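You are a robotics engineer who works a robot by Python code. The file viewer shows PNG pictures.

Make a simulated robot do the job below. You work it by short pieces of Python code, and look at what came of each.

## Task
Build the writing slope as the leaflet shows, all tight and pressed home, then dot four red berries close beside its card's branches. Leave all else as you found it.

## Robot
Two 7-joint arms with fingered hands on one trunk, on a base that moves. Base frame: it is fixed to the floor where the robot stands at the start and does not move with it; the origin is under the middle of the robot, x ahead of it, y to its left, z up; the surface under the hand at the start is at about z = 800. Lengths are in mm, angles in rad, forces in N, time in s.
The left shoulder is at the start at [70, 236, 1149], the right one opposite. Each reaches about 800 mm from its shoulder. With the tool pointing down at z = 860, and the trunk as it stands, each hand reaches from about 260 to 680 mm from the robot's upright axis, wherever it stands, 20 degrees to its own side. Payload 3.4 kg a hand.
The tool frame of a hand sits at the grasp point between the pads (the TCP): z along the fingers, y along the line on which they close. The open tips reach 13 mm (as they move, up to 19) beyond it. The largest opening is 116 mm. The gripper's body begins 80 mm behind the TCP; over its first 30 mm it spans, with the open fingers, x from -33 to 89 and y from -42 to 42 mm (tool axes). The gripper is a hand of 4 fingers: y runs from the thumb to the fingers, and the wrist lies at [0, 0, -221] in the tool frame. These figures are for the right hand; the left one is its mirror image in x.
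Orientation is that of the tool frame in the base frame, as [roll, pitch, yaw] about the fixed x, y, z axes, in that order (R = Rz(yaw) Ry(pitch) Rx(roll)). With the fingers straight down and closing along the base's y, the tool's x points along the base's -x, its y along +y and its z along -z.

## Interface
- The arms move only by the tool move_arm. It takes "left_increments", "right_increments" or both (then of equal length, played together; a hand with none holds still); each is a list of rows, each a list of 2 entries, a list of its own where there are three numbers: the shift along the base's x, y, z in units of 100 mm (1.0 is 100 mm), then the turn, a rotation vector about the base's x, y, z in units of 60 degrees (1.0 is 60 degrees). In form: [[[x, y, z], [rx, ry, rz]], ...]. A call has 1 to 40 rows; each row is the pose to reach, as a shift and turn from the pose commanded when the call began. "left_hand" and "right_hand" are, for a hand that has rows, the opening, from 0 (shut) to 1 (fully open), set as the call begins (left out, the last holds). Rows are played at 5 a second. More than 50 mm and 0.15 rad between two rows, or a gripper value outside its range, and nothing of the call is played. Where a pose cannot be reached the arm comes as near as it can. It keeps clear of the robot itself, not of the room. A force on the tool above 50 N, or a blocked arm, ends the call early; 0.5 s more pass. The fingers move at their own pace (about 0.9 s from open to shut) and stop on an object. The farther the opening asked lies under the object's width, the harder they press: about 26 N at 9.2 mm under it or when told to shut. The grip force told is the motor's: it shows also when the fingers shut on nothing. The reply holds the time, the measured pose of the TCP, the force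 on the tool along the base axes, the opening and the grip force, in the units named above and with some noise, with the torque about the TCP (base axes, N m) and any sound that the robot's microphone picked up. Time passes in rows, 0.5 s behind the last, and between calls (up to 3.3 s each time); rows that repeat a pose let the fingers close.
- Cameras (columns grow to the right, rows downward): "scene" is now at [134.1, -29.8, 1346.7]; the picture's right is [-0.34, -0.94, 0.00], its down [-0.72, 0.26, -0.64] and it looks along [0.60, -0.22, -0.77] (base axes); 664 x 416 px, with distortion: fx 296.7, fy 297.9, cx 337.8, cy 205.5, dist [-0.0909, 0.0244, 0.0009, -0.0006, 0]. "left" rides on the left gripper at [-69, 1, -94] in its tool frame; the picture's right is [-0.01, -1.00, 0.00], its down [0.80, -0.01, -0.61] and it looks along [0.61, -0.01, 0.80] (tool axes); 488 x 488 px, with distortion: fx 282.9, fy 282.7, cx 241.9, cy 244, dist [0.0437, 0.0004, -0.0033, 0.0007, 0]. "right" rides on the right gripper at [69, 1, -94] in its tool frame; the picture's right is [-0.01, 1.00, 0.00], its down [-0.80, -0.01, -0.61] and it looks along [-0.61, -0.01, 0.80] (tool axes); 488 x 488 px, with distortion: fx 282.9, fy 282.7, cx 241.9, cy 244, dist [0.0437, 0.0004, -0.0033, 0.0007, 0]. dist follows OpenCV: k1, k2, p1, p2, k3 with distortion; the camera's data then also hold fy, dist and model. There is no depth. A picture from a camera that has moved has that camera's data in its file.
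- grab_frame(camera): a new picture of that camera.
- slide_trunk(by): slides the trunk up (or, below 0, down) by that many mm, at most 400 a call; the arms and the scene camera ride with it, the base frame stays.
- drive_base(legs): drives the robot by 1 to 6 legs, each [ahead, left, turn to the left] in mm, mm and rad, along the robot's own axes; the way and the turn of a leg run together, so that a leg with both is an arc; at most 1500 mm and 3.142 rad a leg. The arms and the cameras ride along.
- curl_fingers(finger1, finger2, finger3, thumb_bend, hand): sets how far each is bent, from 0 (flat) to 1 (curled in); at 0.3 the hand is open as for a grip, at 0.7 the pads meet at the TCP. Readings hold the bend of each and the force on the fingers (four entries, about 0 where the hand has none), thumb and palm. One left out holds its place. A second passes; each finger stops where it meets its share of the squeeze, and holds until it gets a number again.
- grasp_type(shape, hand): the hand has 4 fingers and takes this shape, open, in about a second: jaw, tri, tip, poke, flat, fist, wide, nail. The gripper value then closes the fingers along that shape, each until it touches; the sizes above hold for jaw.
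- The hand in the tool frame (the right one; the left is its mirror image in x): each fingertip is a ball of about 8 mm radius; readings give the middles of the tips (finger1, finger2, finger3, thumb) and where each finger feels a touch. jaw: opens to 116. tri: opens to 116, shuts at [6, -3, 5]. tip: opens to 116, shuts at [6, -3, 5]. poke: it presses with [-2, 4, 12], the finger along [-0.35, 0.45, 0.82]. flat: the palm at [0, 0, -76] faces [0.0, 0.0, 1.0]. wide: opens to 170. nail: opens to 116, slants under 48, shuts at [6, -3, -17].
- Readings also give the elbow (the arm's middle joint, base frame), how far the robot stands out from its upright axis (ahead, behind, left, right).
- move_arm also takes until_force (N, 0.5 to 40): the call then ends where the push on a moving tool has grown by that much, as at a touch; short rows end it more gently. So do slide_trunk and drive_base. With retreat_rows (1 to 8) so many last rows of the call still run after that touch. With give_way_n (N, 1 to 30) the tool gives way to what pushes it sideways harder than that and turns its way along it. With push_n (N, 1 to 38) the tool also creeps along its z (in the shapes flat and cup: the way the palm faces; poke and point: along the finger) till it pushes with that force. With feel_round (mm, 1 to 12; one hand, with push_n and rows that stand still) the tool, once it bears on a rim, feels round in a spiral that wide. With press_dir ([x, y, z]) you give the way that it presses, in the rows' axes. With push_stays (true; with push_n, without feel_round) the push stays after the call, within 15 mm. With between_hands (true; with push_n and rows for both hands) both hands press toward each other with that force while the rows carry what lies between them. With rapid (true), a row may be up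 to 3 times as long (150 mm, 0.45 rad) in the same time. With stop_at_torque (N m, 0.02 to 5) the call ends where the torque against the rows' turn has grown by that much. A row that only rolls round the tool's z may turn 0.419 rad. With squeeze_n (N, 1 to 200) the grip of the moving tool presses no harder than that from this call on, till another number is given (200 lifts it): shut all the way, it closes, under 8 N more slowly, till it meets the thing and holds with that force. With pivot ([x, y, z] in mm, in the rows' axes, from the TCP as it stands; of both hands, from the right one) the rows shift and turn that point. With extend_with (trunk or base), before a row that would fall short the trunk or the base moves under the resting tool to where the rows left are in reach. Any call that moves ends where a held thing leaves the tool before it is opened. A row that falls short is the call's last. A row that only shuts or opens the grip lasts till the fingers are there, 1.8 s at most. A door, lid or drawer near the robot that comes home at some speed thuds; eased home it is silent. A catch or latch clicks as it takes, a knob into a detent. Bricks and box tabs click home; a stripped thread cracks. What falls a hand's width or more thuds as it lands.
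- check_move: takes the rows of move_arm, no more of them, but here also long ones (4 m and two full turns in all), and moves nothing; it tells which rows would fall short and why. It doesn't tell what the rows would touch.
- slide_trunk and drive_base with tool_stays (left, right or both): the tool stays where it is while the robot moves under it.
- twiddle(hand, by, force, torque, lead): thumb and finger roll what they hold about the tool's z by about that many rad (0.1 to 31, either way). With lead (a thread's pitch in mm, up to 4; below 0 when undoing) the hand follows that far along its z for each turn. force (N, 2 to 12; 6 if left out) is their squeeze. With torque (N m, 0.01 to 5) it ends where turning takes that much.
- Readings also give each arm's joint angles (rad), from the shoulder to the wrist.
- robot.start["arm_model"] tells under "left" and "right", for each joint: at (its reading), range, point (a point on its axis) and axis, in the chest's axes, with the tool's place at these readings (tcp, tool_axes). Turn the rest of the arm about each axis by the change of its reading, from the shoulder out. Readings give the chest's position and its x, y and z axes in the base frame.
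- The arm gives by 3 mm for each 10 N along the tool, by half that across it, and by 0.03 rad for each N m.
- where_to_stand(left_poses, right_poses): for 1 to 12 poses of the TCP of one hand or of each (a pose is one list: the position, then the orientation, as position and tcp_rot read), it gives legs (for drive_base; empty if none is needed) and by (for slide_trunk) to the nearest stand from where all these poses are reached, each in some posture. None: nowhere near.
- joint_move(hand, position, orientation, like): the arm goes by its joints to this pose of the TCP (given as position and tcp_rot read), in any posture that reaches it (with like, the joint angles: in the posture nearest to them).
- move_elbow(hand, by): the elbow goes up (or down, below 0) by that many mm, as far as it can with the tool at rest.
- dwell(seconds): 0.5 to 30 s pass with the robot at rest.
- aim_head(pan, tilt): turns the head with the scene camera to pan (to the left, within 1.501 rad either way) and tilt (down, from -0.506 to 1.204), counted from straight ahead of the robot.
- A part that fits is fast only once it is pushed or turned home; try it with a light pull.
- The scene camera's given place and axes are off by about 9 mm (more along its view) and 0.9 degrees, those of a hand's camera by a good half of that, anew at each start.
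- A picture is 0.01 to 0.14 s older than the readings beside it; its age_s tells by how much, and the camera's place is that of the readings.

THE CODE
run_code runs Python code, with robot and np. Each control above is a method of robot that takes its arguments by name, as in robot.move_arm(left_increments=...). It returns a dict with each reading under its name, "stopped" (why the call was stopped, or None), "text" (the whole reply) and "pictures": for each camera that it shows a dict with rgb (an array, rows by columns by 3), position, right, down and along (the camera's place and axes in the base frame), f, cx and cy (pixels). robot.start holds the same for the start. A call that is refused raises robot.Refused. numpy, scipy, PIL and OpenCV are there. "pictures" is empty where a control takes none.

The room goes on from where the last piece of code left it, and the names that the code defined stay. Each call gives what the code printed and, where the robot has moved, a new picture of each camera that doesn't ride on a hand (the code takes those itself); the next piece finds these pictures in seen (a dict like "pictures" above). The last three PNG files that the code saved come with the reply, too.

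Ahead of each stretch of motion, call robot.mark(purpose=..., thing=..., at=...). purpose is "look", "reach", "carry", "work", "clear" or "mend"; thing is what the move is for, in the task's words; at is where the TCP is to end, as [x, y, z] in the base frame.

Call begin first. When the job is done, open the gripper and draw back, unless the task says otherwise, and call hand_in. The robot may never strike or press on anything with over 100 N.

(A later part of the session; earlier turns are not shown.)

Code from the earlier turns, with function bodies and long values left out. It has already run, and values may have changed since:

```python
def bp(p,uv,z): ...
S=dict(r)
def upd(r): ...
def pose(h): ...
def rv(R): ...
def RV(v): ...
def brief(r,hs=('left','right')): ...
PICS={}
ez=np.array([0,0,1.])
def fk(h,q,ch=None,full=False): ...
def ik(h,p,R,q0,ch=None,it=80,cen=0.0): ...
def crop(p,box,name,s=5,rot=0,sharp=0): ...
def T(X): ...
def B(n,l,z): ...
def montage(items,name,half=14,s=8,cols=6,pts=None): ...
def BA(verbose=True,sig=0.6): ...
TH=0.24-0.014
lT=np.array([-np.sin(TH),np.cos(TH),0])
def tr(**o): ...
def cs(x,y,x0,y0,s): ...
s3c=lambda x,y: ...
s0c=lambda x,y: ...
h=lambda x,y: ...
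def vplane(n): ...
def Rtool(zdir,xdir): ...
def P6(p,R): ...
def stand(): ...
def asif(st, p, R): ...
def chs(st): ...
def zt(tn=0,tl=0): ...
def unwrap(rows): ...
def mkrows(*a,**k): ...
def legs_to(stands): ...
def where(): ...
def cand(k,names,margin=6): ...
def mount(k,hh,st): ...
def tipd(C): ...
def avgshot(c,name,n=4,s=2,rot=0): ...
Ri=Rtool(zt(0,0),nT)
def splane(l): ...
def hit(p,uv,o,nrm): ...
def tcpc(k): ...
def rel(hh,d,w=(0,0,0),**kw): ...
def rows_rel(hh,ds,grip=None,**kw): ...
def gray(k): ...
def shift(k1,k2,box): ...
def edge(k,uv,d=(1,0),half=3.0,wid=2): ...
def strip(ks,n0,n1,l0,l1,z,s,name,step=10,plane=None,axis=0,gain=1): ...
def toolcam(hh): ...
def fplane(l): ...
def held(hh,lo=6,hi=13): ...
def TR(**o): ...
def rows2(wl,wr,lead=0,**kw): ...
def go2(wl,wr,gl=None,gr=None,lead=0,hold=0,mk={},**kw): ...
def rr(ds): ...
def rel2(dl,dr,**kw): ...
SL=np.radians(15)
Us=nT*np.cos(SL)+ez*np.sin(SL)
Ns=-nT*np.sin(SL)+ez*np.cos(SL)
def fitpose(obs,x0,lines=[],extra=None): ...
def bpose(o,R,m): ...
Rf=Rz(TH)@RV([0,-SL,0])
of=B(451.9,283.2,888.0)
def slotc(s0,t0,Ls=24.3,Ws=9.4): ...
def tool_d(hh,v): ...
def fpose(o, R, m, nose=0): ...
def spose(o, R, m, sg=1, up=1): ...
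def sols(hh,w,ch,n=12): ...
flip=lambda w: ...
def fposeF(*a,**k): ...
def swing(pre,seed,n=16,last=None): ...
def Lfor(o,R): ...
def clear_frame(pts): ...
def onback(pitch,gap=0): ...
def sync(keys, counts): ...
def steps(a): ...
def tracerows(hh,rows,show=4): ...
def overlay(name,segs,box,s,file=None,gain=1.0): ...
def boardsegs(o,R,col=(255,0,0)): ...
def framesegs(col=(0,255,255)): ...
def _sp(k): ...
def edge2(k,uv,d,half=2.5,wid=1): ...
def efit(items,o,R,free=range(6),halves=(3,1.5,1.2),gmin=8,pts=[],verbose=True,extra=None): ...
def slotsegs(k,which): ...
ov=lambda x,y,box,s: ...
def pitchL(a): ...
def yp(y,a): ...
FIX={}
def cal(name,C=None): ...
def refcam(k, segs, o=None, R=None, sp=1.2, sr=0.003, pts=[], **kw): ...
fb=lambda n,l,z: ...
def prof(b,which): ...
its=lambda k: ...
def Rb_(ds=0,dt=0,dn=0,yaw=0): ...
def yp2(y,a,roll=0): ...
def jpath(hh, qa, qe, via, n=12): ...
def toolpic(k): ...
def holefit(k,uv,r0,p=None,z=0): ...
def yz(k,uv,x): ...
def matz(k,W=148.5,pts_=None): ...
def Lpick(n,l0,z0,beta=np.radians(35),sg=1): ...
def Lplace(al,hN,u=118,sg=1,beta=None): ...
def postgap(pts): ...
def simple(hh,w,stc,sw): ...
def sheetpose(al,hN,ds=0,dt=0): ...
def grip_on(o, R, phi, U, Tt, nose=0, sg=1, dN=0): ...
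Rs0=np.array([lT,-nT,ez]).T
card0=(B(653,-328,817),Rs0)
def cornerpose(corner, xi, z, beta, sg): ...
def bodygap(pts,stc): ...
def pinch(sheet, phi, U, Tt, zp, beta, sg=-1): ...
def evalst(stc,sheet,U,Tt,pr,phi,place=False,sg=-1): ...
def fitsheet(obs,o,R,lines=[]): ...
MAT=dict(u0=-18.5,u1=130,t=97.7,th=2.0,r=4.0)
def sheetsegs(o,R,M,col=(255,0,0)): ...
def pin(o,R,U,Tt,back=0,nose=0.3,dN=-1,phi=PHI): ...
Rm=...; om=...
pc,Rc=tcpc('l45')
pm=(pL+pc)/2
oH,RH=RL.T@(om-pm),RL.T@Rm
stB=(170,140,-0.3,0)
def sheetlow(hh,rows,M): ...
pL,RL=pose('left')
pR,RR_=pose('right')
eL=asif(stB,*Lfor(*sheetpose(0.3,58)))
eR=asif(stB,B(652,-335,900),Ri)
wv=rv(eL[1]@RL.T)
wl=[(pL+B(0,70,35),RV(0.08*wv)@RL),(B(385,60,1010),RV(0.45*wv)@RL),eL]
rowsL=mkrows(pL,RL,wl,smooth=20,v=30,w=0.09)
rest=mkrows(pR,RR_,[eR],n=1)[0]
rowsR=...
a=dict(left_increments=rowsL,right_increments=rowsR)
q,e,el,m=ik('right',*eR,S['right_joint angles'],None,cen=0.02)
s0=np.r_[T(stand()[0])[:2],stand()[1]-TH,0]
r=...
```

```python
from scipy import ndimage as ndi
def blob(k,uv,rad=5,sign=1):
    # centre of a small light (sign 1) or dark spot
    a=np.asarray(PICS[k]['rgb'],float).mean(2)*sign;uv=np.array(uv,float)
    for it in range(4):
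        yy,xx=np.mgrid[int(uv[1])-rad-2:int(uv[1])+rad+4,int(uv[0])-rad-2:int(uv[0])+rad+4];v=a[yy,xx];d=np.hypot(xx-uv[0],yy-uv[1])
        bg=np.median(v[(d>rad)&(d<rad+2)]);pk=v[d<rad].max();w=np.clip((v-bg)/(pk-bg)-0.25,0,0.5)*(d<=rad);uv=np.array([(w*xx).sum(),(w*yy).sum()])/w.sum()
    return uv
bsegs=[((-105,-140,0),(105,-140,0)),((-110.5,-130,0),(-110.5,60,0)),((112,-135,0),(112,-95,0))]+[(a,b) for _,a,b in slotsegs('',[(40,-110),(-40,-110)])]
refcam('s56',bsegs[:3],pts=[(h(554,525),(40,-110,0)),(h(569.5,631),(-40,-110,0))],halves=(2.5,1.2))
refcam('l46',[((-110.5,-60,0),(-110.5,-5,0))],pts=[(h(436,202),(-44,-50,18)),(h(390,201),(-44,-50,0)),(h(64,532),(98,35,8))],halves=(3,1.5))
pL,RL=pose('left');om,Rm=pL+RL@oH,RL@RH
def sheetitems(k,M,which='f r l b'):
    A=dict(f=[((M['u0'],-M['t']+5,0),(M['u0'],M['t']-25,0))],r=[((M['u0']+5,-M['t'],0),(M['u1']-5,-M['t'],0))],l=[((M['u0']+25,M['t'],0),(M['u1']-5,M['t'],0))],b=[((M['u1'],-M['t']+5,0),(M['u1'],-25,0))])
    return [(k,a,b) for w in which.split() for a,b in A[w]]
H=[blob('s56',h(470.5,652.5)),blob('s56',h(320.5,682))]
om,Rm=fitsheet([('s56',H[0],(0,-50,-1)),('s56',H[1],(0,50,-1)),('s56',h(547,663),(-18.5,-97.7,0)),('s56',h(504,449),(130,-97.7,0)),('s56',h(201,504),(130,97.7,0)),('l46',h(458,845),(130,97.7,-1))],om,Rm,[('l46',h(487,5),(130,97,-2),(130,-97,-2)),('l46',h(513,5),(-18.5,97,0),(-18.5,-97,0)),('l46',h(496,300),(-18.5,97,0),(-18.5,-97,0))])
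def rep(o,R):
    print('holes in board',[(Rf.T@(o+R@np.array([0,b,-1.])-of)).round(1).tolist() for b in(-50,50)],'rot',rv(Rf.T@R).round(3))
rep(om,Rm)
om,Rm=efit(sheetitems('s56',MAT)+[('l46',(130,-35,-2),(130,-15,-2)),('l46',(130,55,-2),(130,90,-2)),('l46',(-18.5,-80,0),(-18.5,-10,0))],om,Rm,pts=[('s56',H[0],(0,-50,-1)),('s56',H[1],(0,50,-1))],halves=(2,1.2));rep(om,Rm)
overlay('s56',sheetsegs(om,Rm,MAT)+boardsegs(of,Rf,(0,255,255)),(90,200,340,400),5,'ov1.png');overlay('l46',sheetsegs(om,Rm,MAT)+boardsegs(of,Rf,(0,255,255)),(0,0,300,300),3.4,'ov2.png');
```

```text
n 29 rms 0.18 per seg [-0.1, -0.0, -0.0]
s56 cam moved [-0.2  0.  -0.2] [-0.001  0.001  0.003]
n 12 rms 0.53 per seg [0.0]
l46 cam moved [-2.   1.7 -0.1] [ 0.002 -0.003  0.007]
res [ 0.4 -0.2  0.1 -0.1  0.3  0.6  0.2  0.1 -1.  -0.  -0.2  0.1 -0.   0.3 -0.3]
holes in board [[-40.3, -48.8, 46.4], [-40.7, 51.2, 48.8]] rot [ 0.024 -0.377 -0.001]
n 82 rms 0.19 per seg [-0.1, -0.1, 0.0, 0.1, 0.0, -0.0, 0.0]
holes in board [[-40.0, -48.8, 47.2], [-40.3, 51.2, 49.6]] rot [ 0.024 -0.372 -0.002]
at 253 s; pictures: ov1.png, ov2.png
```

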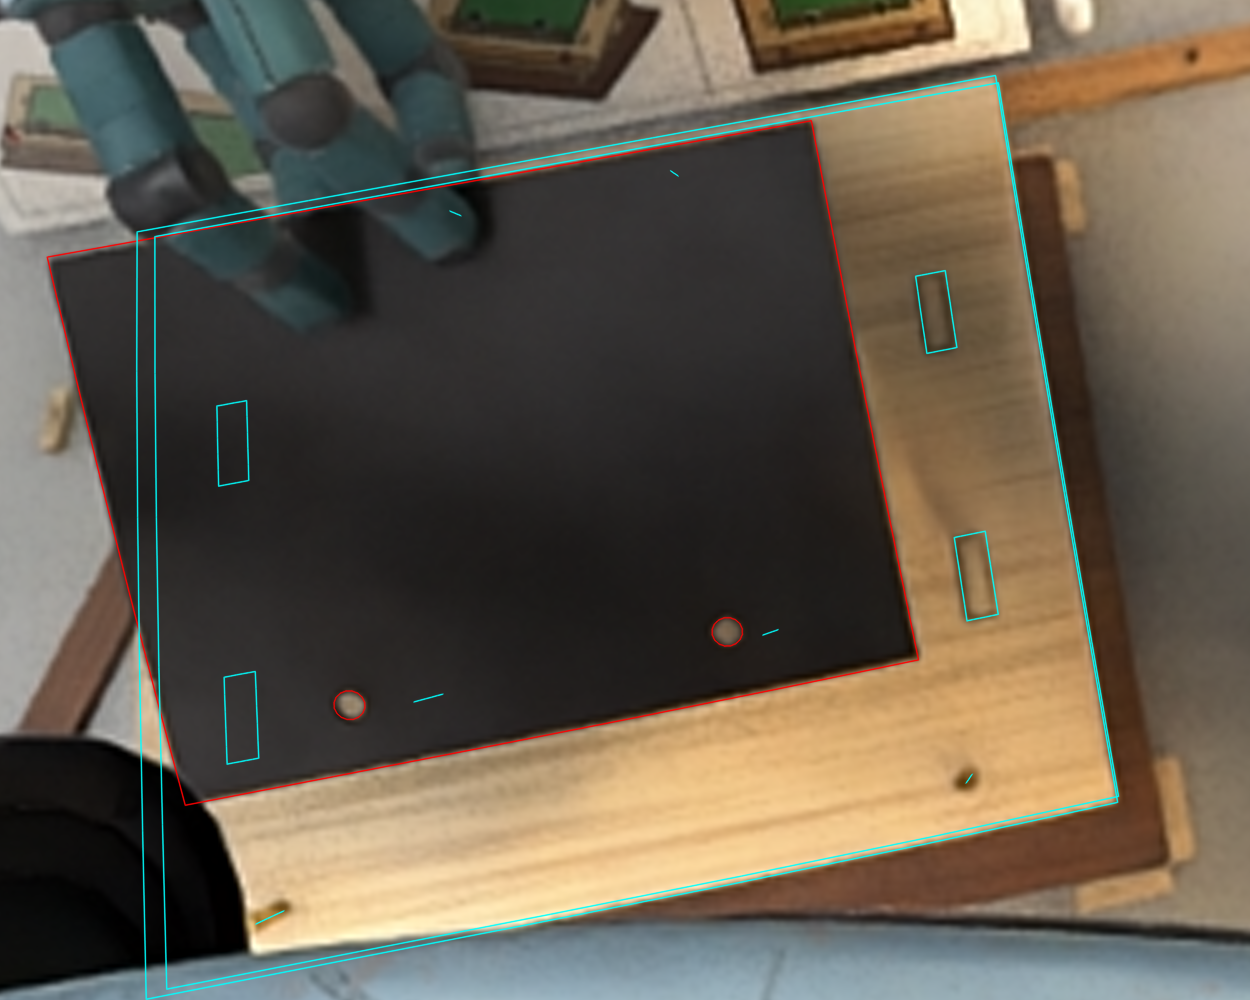

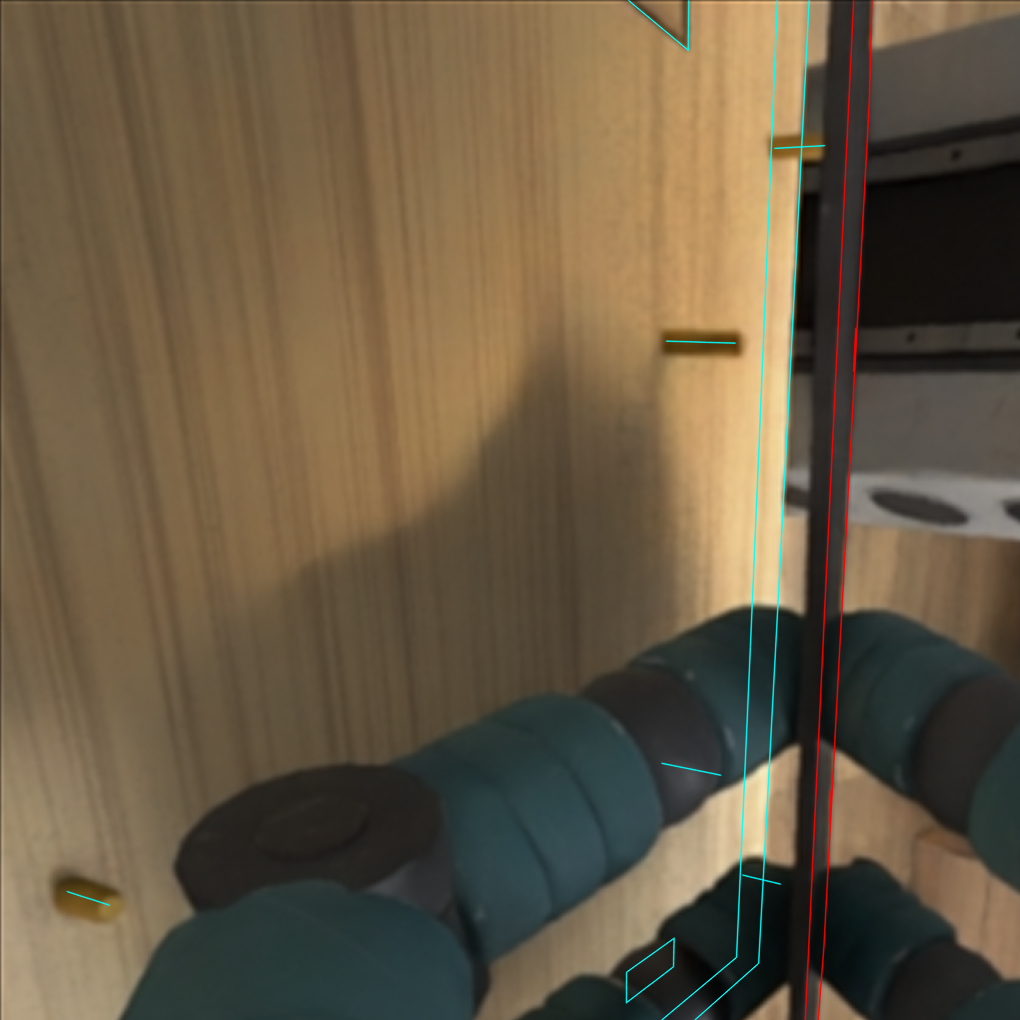

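```python
def handc(k):
    # the tool's pose by the (refined) camera
    pc,Rc=tcpc(k)
    if k in FIX:Q,d=FIX[k];return Q@pc+d,Q@Rc
    return pc,Rc
def movepart(hh,k,cur,tgts,v=12,w=0.04,**kw):
    ph,Rh_=handc(k);wps=[]
    for ot,Rt in tgts:
        D=Rt@cur[1].T;wps.append((ot+D@(ph-cur[0]),D@Rh_))
    rows=mkrows(ph,Rh_,wps,v=v,w=w)
    g=kw.pop('grip',None);hold=kw.pop('hold',0);a={hh+'_increments':rows+[rows[-1]]*hold}
    if g is not None:a[hh+'_hand']=g
    r=upd(robot.move_arm(**a,**kw));brief(r,(hh,));return r
def sheetat(al,hN,ds=0,dt=0):
    o,R=sheetpose(al,hN,ds,dt);return o+R[:,2]*1,R   # hN: the holes' middle
r=movepart('left','l46',(om,Rm),[sheetat(0.31,22.5)],v=10)
avgshot('scene','s57',n=6);avgshot('left','l47')
om,Rm=sheetat(0.31,22.5)
refcam('s57',bsegs[:3],pts=[(h(554,525),(40,-110,0)),(h(569.5,631),(-40,-110,0))],halves=(2.5,1.2))
overlay('s57',sheetsegs(om,Rm,MAT)+boardsegs(of,Rf,(0,255,255)),(150,305,270,365),10,'ov1.png');overlay('l47',sheetsegs(om,Rm,MAT)+boardsegs(of,Rf,(0,255,255)),(0,0,300,300),3.4,'ov2.png');
```

```text
left p [425.2, 404.3, 962.5] rot [-2.158, 0.156, 2.082] F [-0.4, -1.1, -0.4] M [0.0, -0.01, -0.02] open 0.2 grip 25.9 
   ff [22.7, 26.8, 26.6, 0.0, 22.2, 0.0] q [0.89, 1.398, -1.023, 1.983, -0.773, 1.801, -2.005] elb [310.0, 668.4, 1112.5]
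  > left_touch: [[-18.2, 0.7, 3.8], [18.6, 1.0, 4.0], [17.8, -0.5, 3.9], [-19.6, -2.2, 3.6]]
  > left joints allow a turn about the tool's z of: [1.047, -5.061]
n 29 rms 0.16 per seg [-0.0, -0.0, 0.0]
s57 cam moved [-0.3 -0.  -0.2] [-0.001  0.001  0.003]
at 254 s; pictures: scene, l47.png, ov1.png, ov2.png
```

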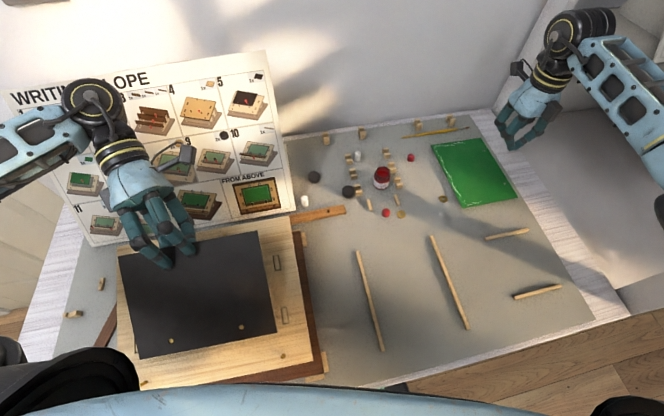

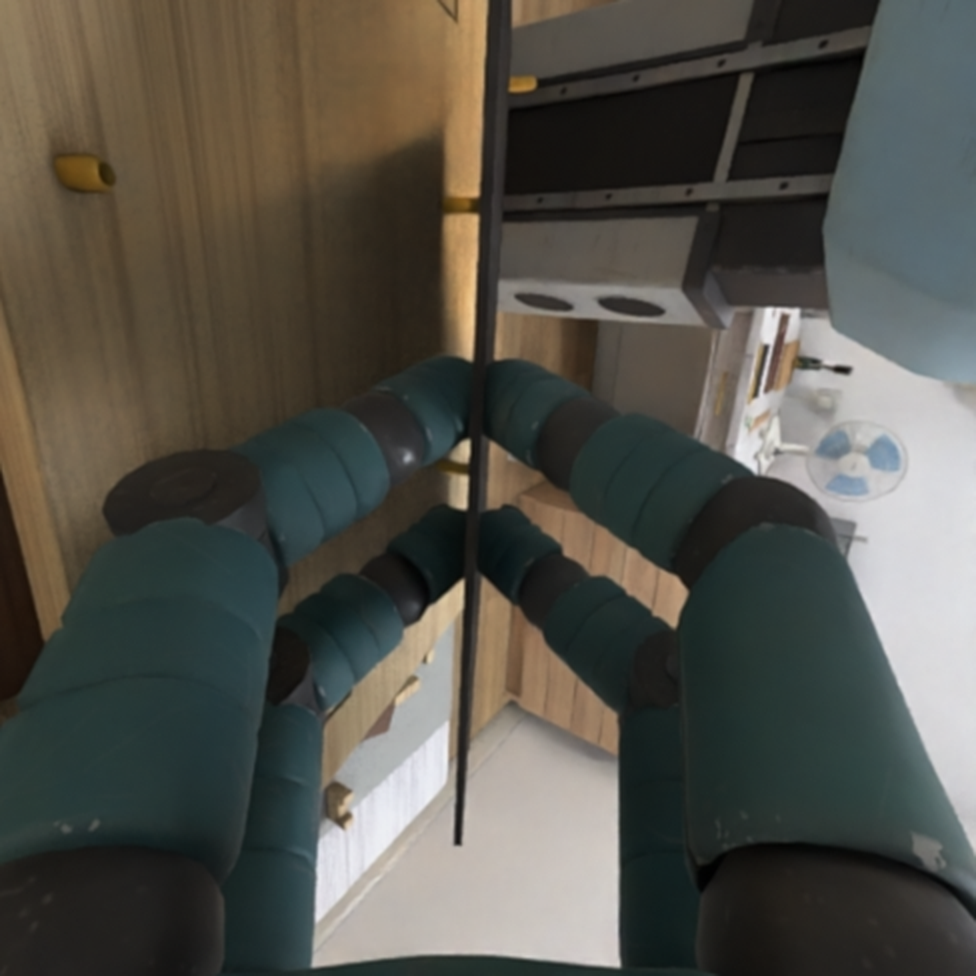

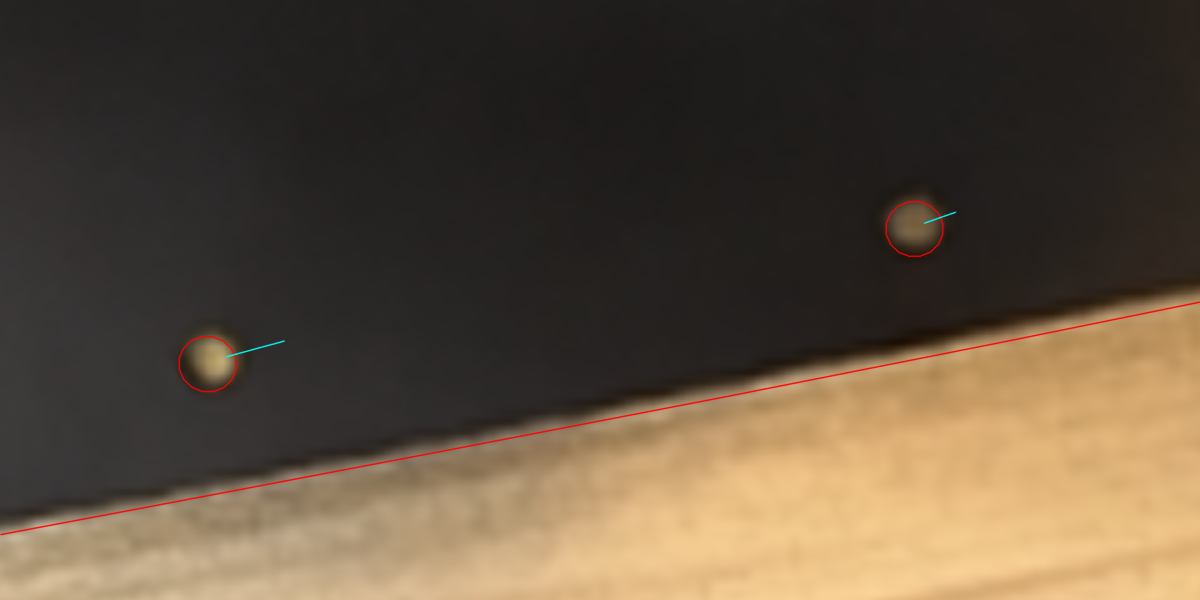

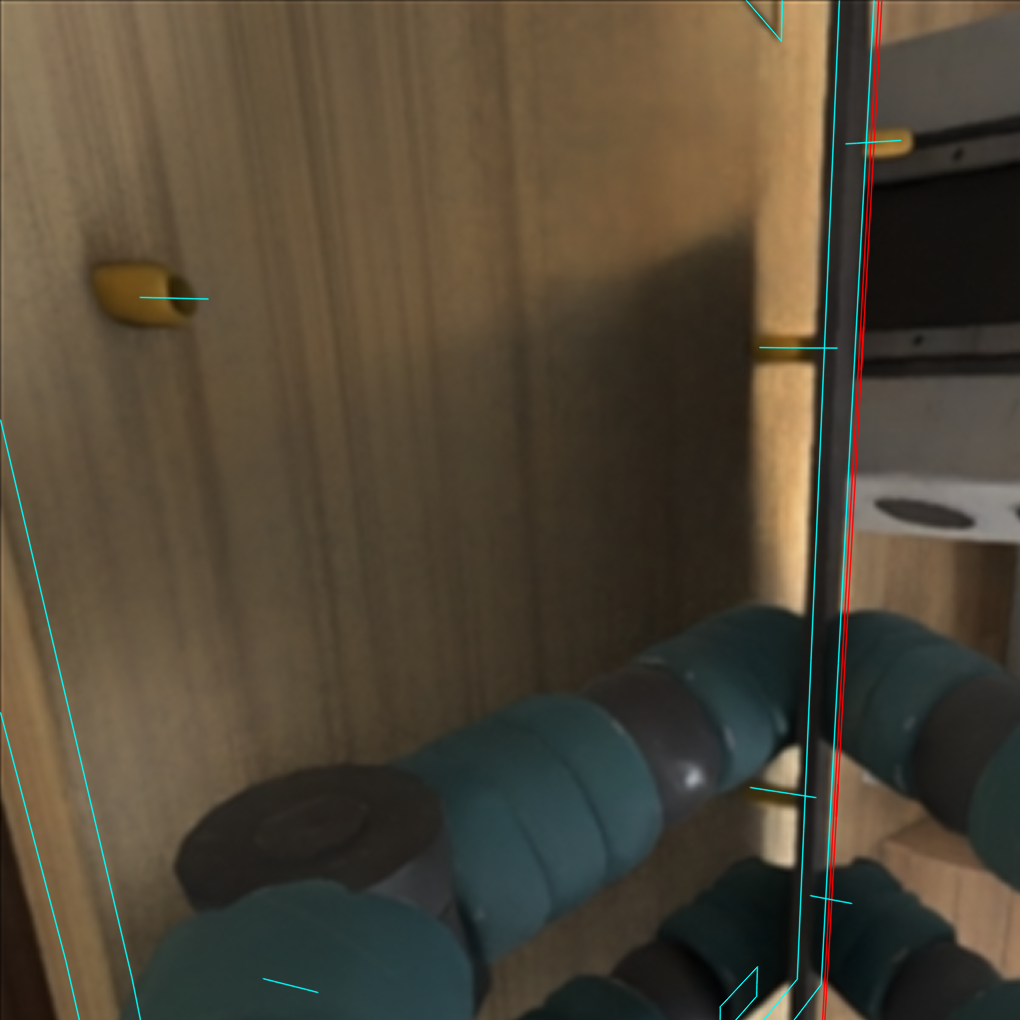

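```python
b3=(0,0)
refcam('l47',[((-52.15,-114,0),(-52.15,-106,0))],pts=[(ov(757,349,b3,3.4),(-44,-50,0)),(ov(911,141,b3,3.4),(-94.5,-100,14)),(ov(780,41,b3,3.4),(-52.15,-105.3,0)),(ov(118,290,b3,3.4),(98,-35,0))],halves=(3,1.5),sp=1.5,sr=0.005)
H=[blob('s57',ov(915,222,(150,305),10)),blob('s57',ov(211,358,(150,305),10))]
om,Rm=efit(sheetitems('s57',MAT)+[('l47',(130,-35,-2),(130,-15,-2)),('l47',(130,55,-2),(130,90,-2)),('l47',(-18.5,-60,0),(-18.5,-10,0))],om-Ns*1.5,Rm,pts=[('s57',H[0],(0,-50,-1)),('s57',H[1],(0,50,-1)),('l47',h(458,845),(130,97.7,-1))],halves=(3,2,1.2));rep(om,Rm)
print('hole rays at N=18',[(Rf.T@(hit(cal('s57'),u,of+Ns*20,Ns).ravel()-of)).round(1) for u in H])
overlay('l47',sheetsegs(om,Rm,MAT)+boardsegs(of,Rf,(0,255,255)),(0,0,300,300),3.4,'ov2.png');
```

```text
n 1 rms 0.85 per seg [-0.6]
l47 cam moved [-2.1  0.4 -0.3] [ 0.    -0.003  0.005]
n 82 rms 0.24 per seg [-0.2, -0.2, 0.3, 0.0, 0.0, -0.0, 0.0]
holes in board [[-43.0, -49.8, 21.3], [-43.6, 50.2, 21.3]] rot [ 0.001 -0.312  0.006]
hole rays at N=18 [array([-43.6, -49.2,  20. ]), array([-44. ,  50.6,  20. ])]
at 254 s; pictures: ov2.png
```

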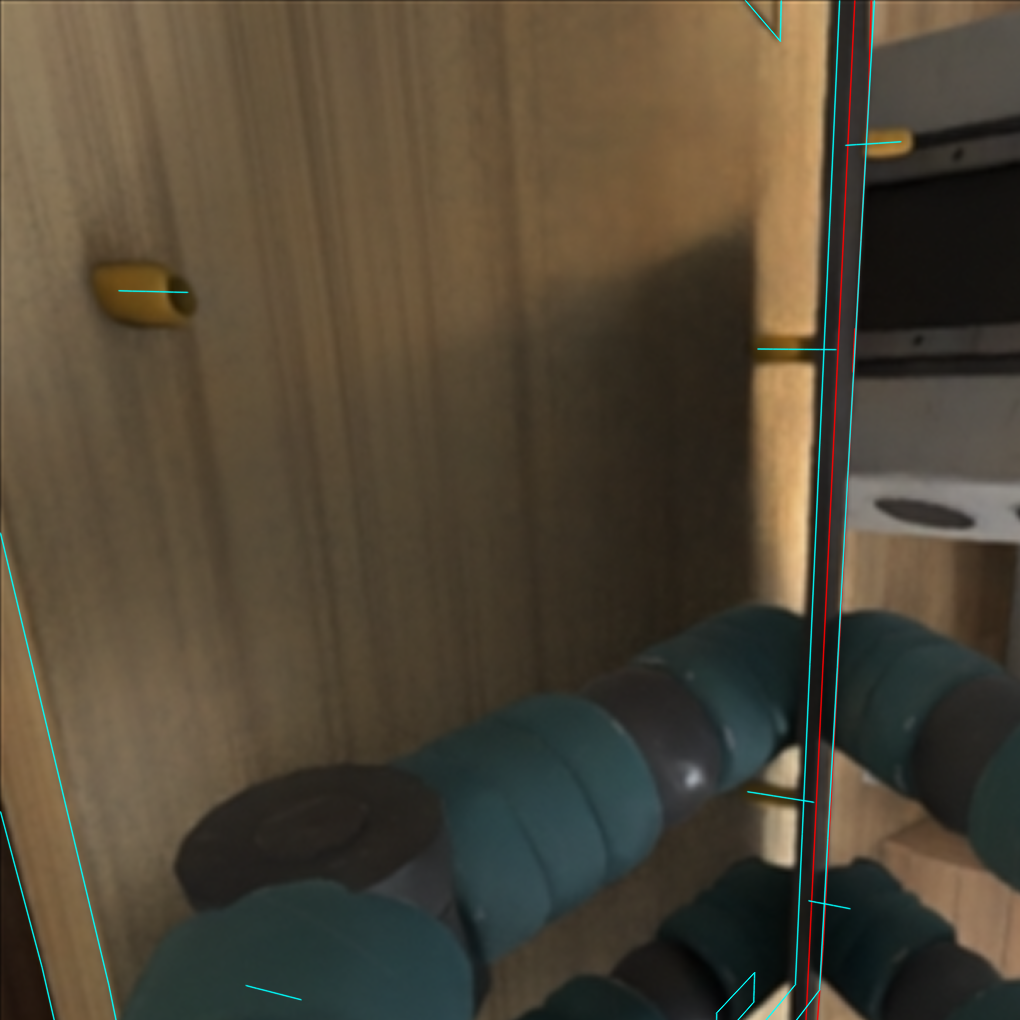

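```python
r=rows_rel('left',[tuple(T(-0.6*Us-0.3*lT-k*Ns)) for k in(1.5,3.5,5.5,8,11,13.5)])
avgshot('left','l48');avgshot('scene','s58',n=6)
crop(PICS['s58'],(100,210,340,400),'ov1.png',s=5,sharp=0.8)
```

```text
left p [428.3, 404.9, 949.2] rot [-2.158, 0.156, 2.082] F [-0.8, 0.1, -0.8] M [-0.03, 0.01, 0.01] open 0.2 grip 26.0 
   ff [22.5, 26.8, 26.7, 0.1, 22.0, 0.1] q [0.869, 1.379, -1.035, 1.958, -0.801, 1.791, -2.028] elb [313.3, 662.4, 1106.0]
  > left_touch: [[-17.4, -0.3, 4.4], [19.1, 1.0, 4.3], [18.5, -0.6, 4.0], [-18.6, -1.8, 4.0]]
  > left joints allow a turn about the tool's z of: [1.047, -5.061]
   T [508.1 298.6 949.2] F(T) [-0.8  0.3 -0.8] M(T) [-0.03  0.02  0.01]
at 256 s; pictures: scene, l48.png, s58.png, ov1.png
```

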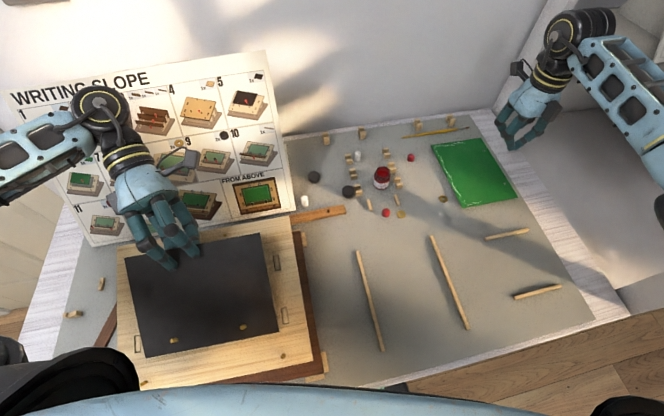

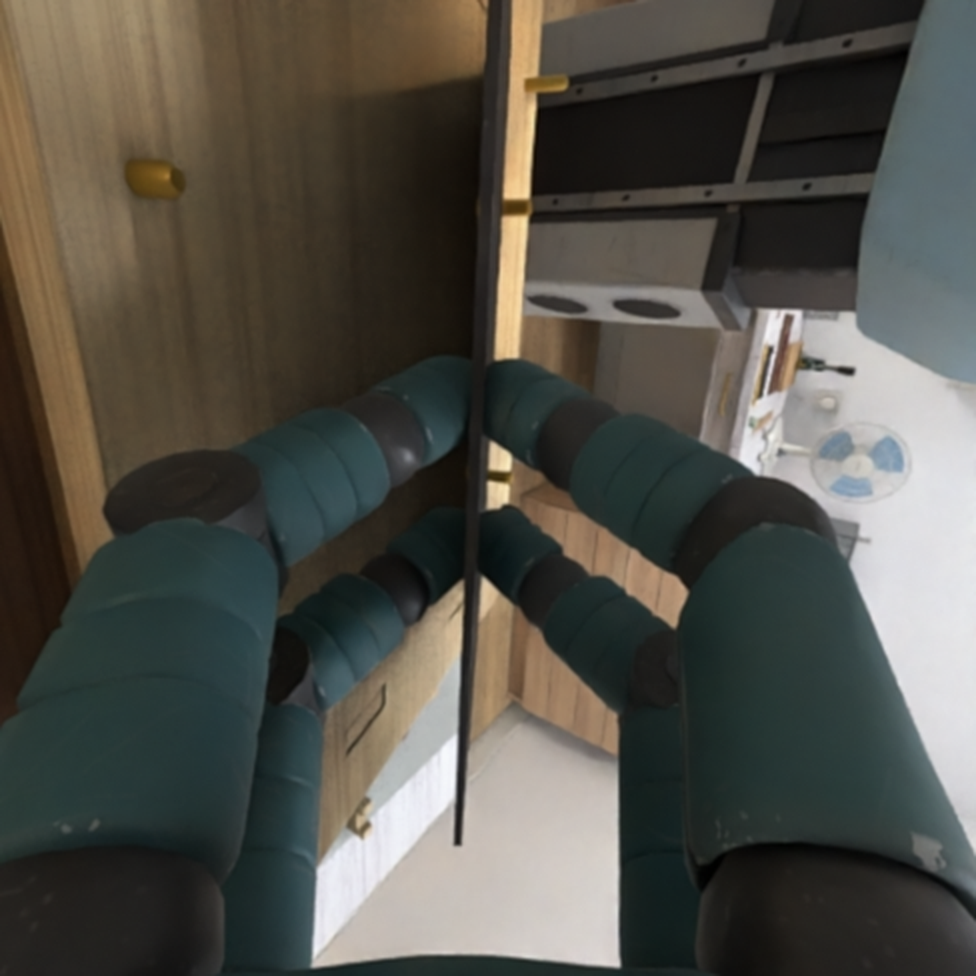

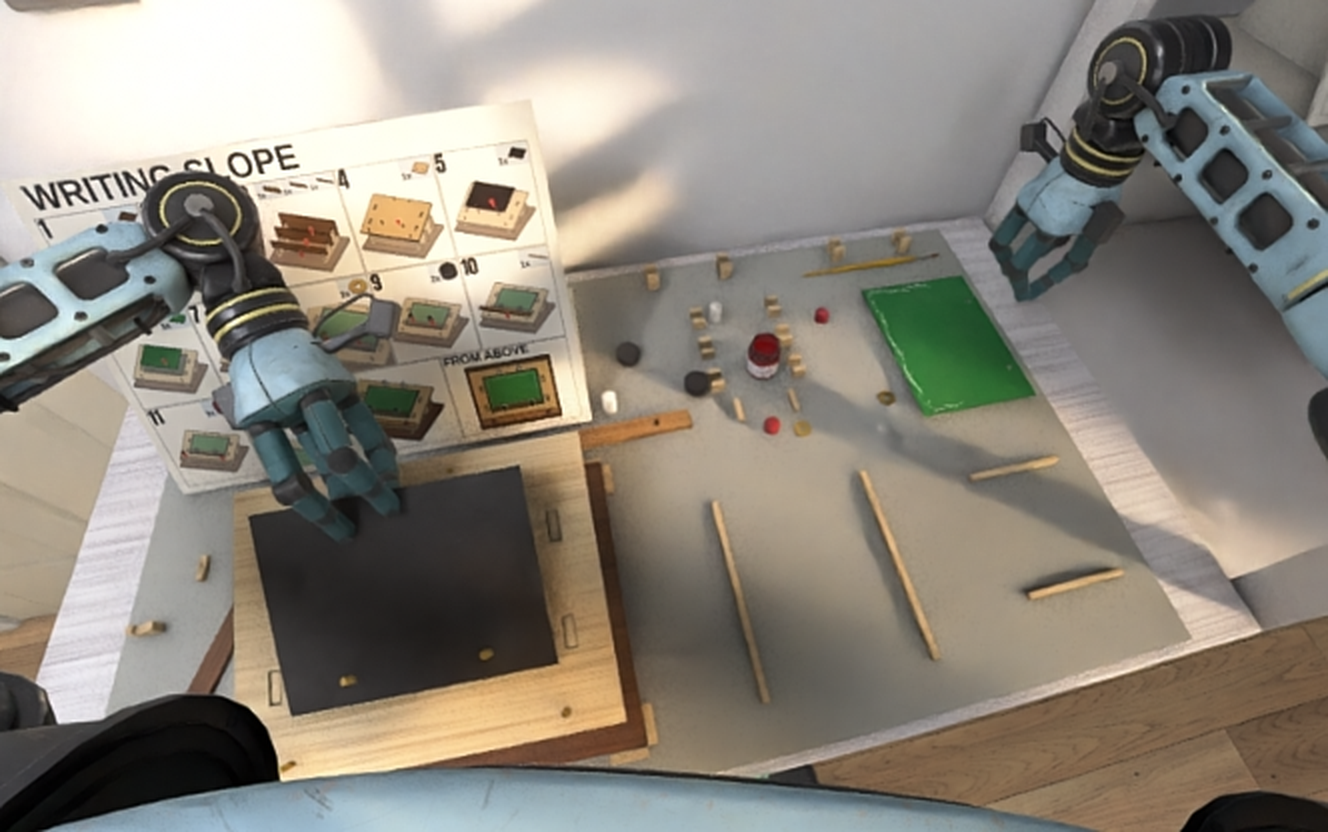

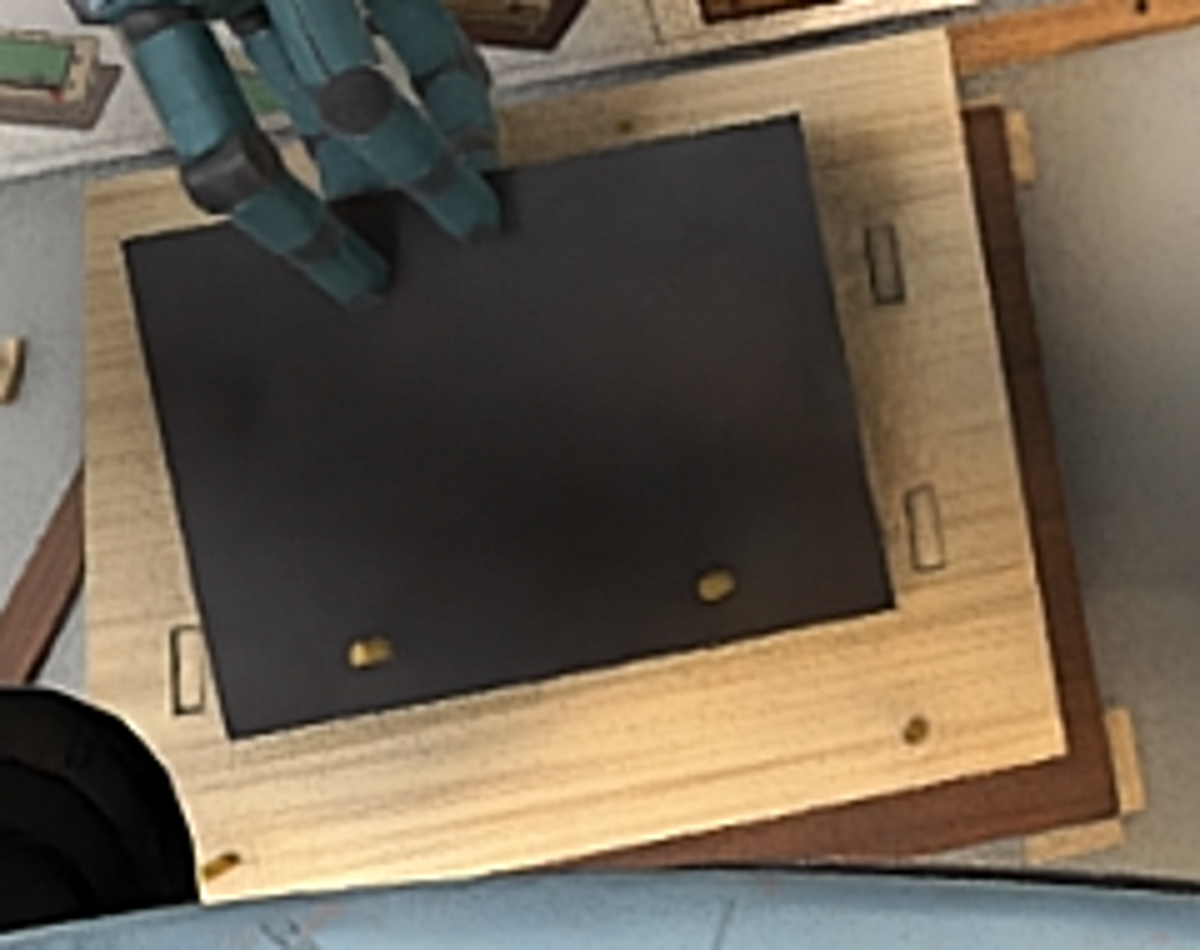

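```python
CARD=dict(u0=-11,u1=121.5,t=90.5,th=1.0,r=3.5)
oc,Rc_=card0
Hc=[blob('r49',h(474,133),12,-1),blob('r49',h(481,453),8,-1)]
p=cal('r49');print([T(bp(p,u,816.7)).round(1) for u in Hc],[T(bp(p,h(*u),817)).round(1) for u in[(523,10),(516,280),(3,160),(140,448),(340,535)]],T(tcpc('r49')[0]).round(1))
montage([('r49',Hc[0],'a'),('r49',Hc[1],'b')],'mm.png',half=14,s=10,cols=2)
strip(['s58','r49','r30'],550,760,-360,-160,817,2.4,'m.png',step=20,axis=1)
pL,RL=pose('left');zf=RL[:,2];side=np.cross(Ns,zf);side/=np.linalg.norm(side)
def about(p,R,piv,w_,d=np.zeros(3)):
    Q=RV(w_);return piv+Q@(p-piv)+d,Q@R
piv=pL+5*zf
rel1=about(pL,RL,piv,side*0.22,-Ns*7+Us*4);rel2_=about(pL,RL,piv,side*0.27,-Ns*9+Us*31);rel3=about(pL,RL,piv,side*0.27,Ns*35+Us*30)
print(T(rel1[1][:,2]).round(2),T(RL[:,2]).round(2))
ocT,RcT=B(653,-328,815.5),Rs0@RV([0,-0.25,0])
e=pin(ocT,RcT,104.5,-5,45,dN=6);wv=rv(e[1]@rel3[1].T);print(T(e[0]).round())
wl=[rel1,rel2_,rel3,(B(560,130,1000),RV(0.4*wv)@rel3[1]),(B(615,-80,930),RV(0.85*wv)@rel3[1]),e]
rowsL=[[[0,0,0],[0,0,0]]]*2+mkrows(pL,RL,wl[:2],v=9,w=0.07,ease=False)
rest=mkrows(*rel2_,wl[2:],v=38,w=0.13,smooth=15)
rowsL+=[[list((rel2_[0]-pL)/100+np.array(a_)),list(rv(RV(np.array(b_)*np.pi/3)@rel2_[1]@RL.T)/(np.pi/3))] for a_,b_ in rest]
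a=dict(left_increments=rowsL);steps(a);print(robot.check_move(**a)['text'].split('\n')[0]);tracerows('left',rowsL,3)
```

```text
[array([ 702.4, -327.6,  816.7]), array([ 602.2, -327.4,  816.7])] [array([ 725.7, -339.5,  817. ]), array([ 665.5, -339.2,  817. ]), array([ 696.3, -204. ,  817. ]), array([ 606.6, -202.9,  817. ]), array([ 562.6, -267.8,  817. ])] [ 657.2 -329.6  900.4]
[-0.64 -0.29 -0.72] [-0.77 -0.32 -0.55]
[ 642. -183.  860.]
left_increments 26 max step 36.5 0.125
every row is in reach
left 2 [510. 299. 948.] elb [ 456.  579. 1108.] [ 0.9  1.4 -1.   2.  -0.8  1.8 -2. ] 0 0.24
left 5 [516. 298. 945.] elb [ 449.  584. 1118.] [ 0.9  1.4 -1.   2.1 -0.9  1.7 -2. ] 0 0.3
left 8 [540. 298. 950.] elb [ 459.  577. 1114.] [ 1.   1.4 -1.   2.  -1.   1.7 -2. ] 0 0.26
left 11 [536. 252. 994.] elb [ 467.  573. 1118.] [ 1.1  1.4 -1.   2.1 -0.9  1.6 -1.7] 0 0.36
left 14 [555. 154. 999.] elb [ 491.  552. 1104.] [ 1.1  1.2 -1.   2.1 -0.9  1.3 -1.3] 0 0.4
left 17 [580.  53. 974.] elb [ 524.  511. 1079.] [ 1.1  1.  -1.2  2.1 -1.3  0.9 -0.9] 0 0.4
left 20 [606. -47. 941.] elb [ 557.  439. 1053.] [ 1.1  0.7 -1.4  2.  -1.9  0.6 -0.1] 0 0.5
left 23 [ 631. -140.  889.] elb [548. 345. 999.] [ 1.   0.4 -1.3  1.7 -2.5  0.7  0.3] 0 0.37
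left 25 [ 642. -183.  860.] elb [529. 296. 979.] [ 0.9  0.2 -1.3  1.5 -2.7  0.6  0.4] 0 0.19
at 256 s; pictures: scene, mm.png, m.png
```

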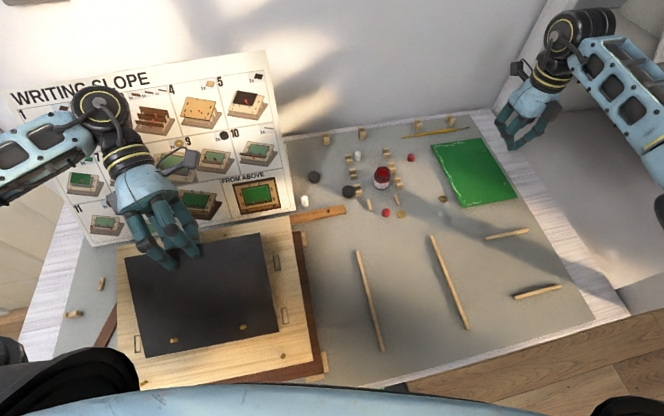

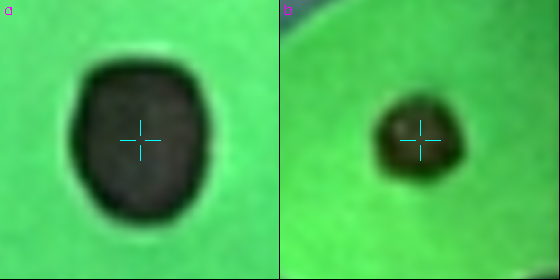

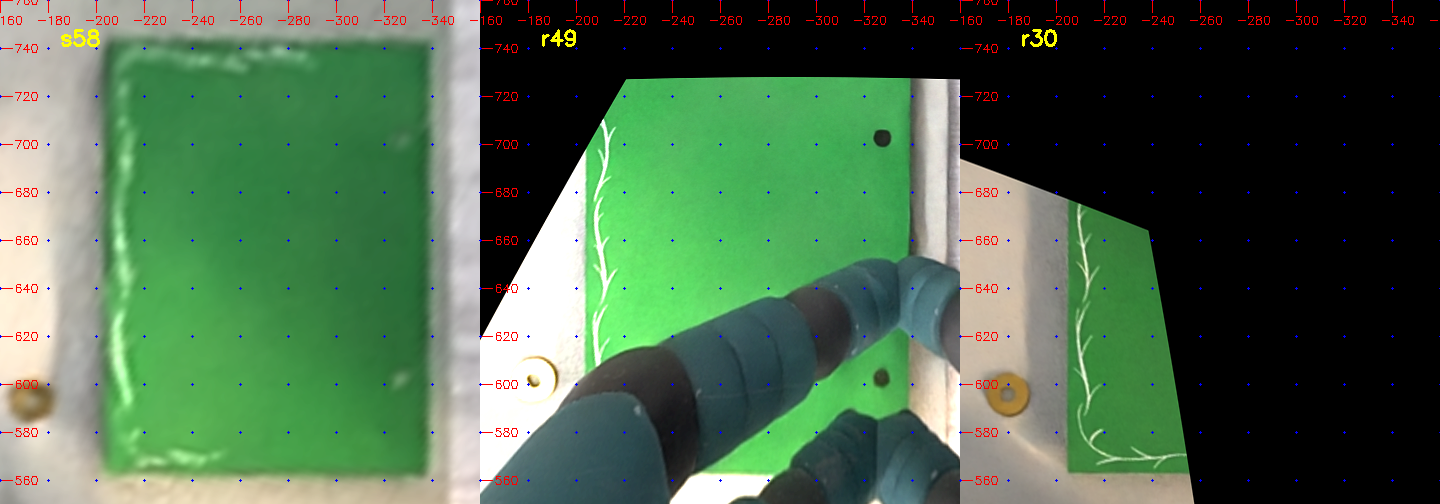

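```python
rest=mkrows(*rel2_,wl[2:5],v=38,w=0.13,smooth=15)
rowsL=[[[0,0,0],[0,0,0]]]*2+mkrows(pL,RL,wl[:2],v=9,w=0.07,ease=False)+[[list((rel2_[0]-pL)/100+np.array(a_)),list(rv(RV(np.array(b_)*np.pi/3)@rel2_[1]@RL.T)/(np.pi/3))] for a_,b_ in rest]
robot.mark(purpose="clear",thing="mat",at=[float(x) for x in wl[4][0]])
r=upd(robot.move_arm(left_increments=rowsL,left_hand=0.13));brief(r);where()
avgshot('scene','s59');avgshot('left','l49')
```

```text
left p [616.1, 57.4, 931.6] rot [-2.145, 0.124, -2.838] F [0.4, 0.8, -0.1] M [-0.05, -0.01, 0.01] open 15.5 grip 0.1 
   ff [0.0, 0.0, 0.0, 0.1, 0.0, 0.0] q [0.995, 0.585, -1.255, 1.953, -2.201, 0.73, 0.063] elb [446.5, 520.7, 1022.4]
right p [714.8, -176.0, 900.9] rot [3.141, 0.002, 0.22] F [-0.6, -1.1, 0.0] M [0.02, -0.01, -0.01] open 0.1 grip 26.0 
   ff [0.1, 0.0, 0.0, 0.0, 0.1, 0.0] q [1.318, 0.654, -1.159, 1.045, -1.874, 1.684, -1.531] elb [411.6, -226.9, 1099.9]
  > left joints allow a turn about the tool's z of: [4.363, -3.665]
stand [179.  139.2] -0.294 chest z 1144.0
left T [613.3 -82.1 931.6] elbow [ 552.  407. 1022.]
right T [ 657.2 -331.7  900.9] elbow [ 350. -313. 1100.]
at 262 s; pictures: scene, s59.png, l49.png
```

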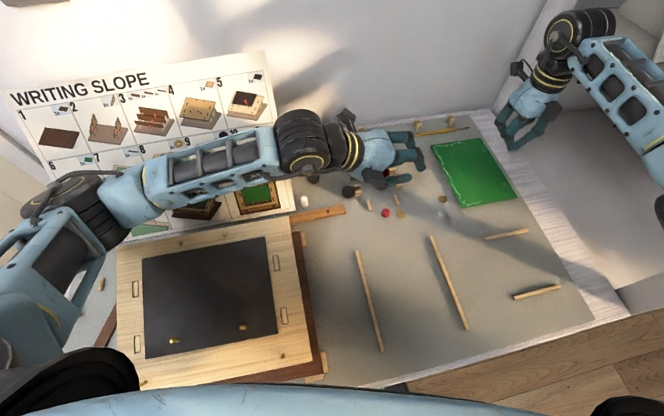

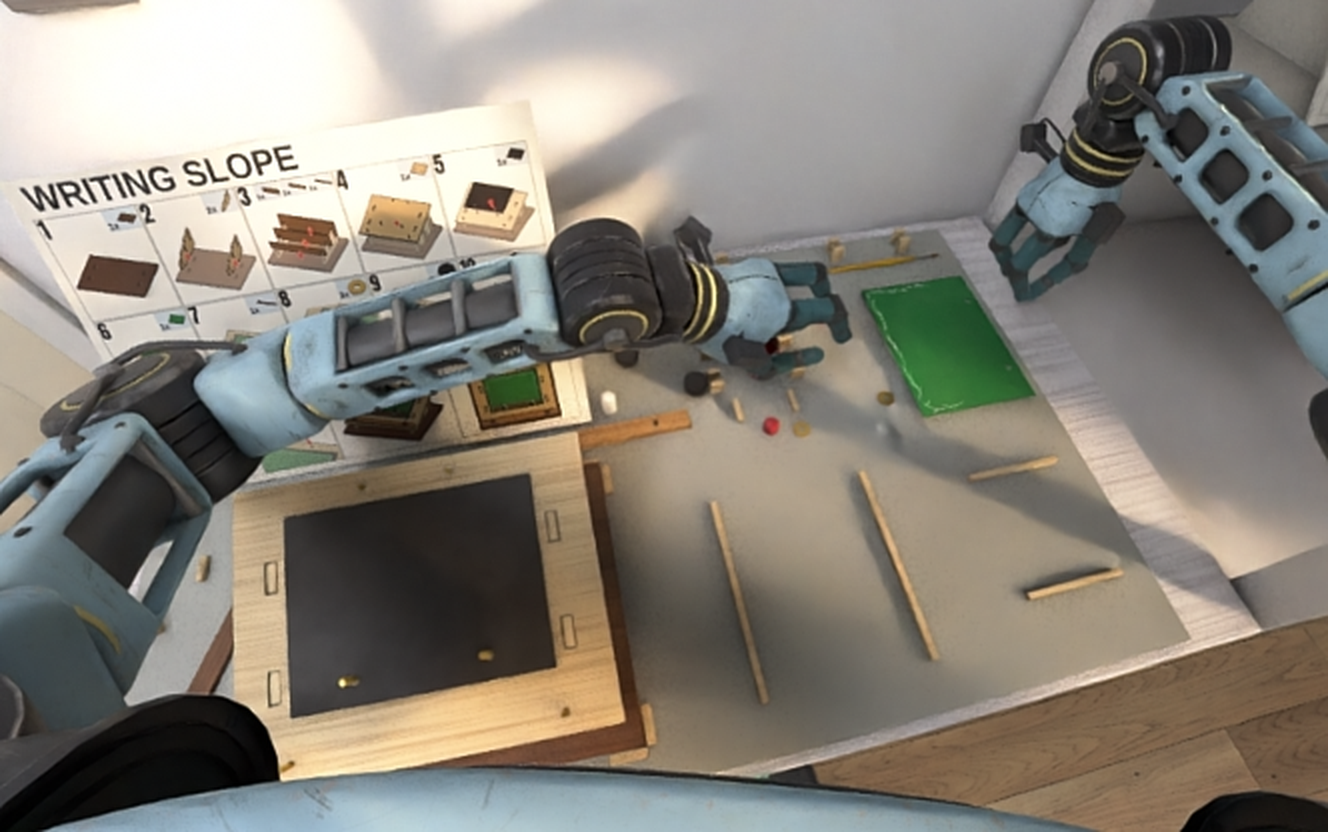

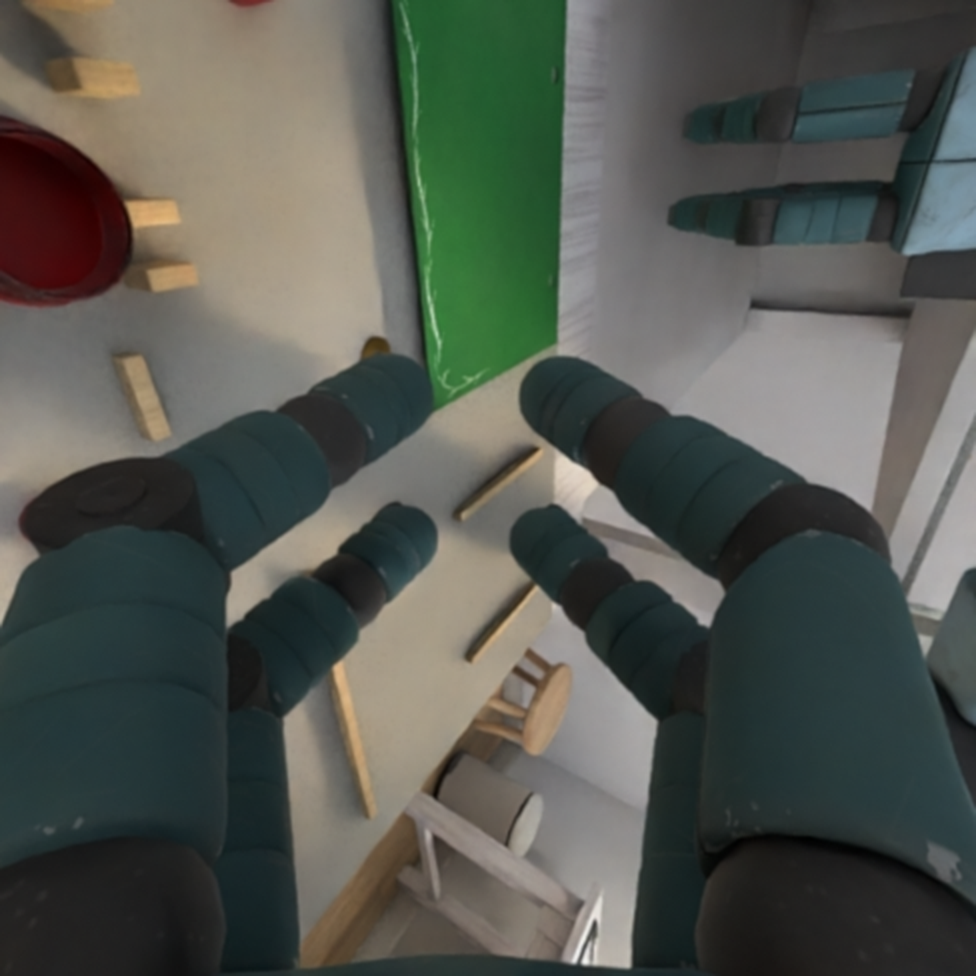

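```python
CARD=dict(u0=-11.8,u1=123.7,t=90,th=1.0,r=3.7);card0=(B(652.3,-327.5,817),Rs0)
robot.mark(purpose="reach",thing="card",at=[float(x) for x in pin(ocT,RcT,106.5,-5)[0]])
r=upd(robot.move_elbow(hand='left',by=100));brief(r,('left',));where()
pL,RL=pose('left');pR,RR_=pose('right')
e=pin(ocT,RcT,106.5,-5,48,dN=8)
wl=[(B(628,-135,900),RV(0.6*rv(e[1]@RL.T))@RL),e];wr=[(B(652.3,-334.5,836),Ri)]
a=rows2(wl,wr,0,smooth=10,v=30);print(robot.check_move(left_increments=a['left_increments']+mkrows(pL,RL,[pin(ocT,RcT,106.5,-5)],n=1))['text'].split('\n')[0]);tracerows('left',a['left_increments'],2)
```

```text
left p [618.7, 59.0, 930.5] rot [-2.143, 0.127, -2.834] F [0.6, -0.2, 0.2] M [0.02, -0.03, 0.03] open 15.5 grip 0.0 
   ff [0.0, 0.1, 0.1, 0.0, 0.0, 0.0] q [1.492, 0.613, -1.778, 1.957, -2.271, 0.428, 0.487] elb [474.7, 523.9, 1116.0]
stand [179.  139.2] -0.294 chest z 1142.6
left T [616.2 -81.1 930.5] elbow [ 580.  404. 1116.]
right T [ 657.3 -331.6  900.9] elbow [ 352. -312. 1096.]
every row is in reach
left 1 [ 623. -113.  912.] elb [ 580.  371. 1076.] [ 1.3  0.5 -1.7  1.8 -2.4  0.5  0.6] 0 0.43
left 3 [ 633. -152.  885.] elb [ 568.  331. 1035.] [ 1.2  0.3 -1.6  1.7 -2.6  0.6  0.6] 0 0.27
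left 5 [ 641. -179.  863.] elb [ 553.  301. 1012.] [ 1.1  0.2 -1.5  1.5 -2.7  0.6  0.7] 0 0.18
at 264 s; pictures: scene
```

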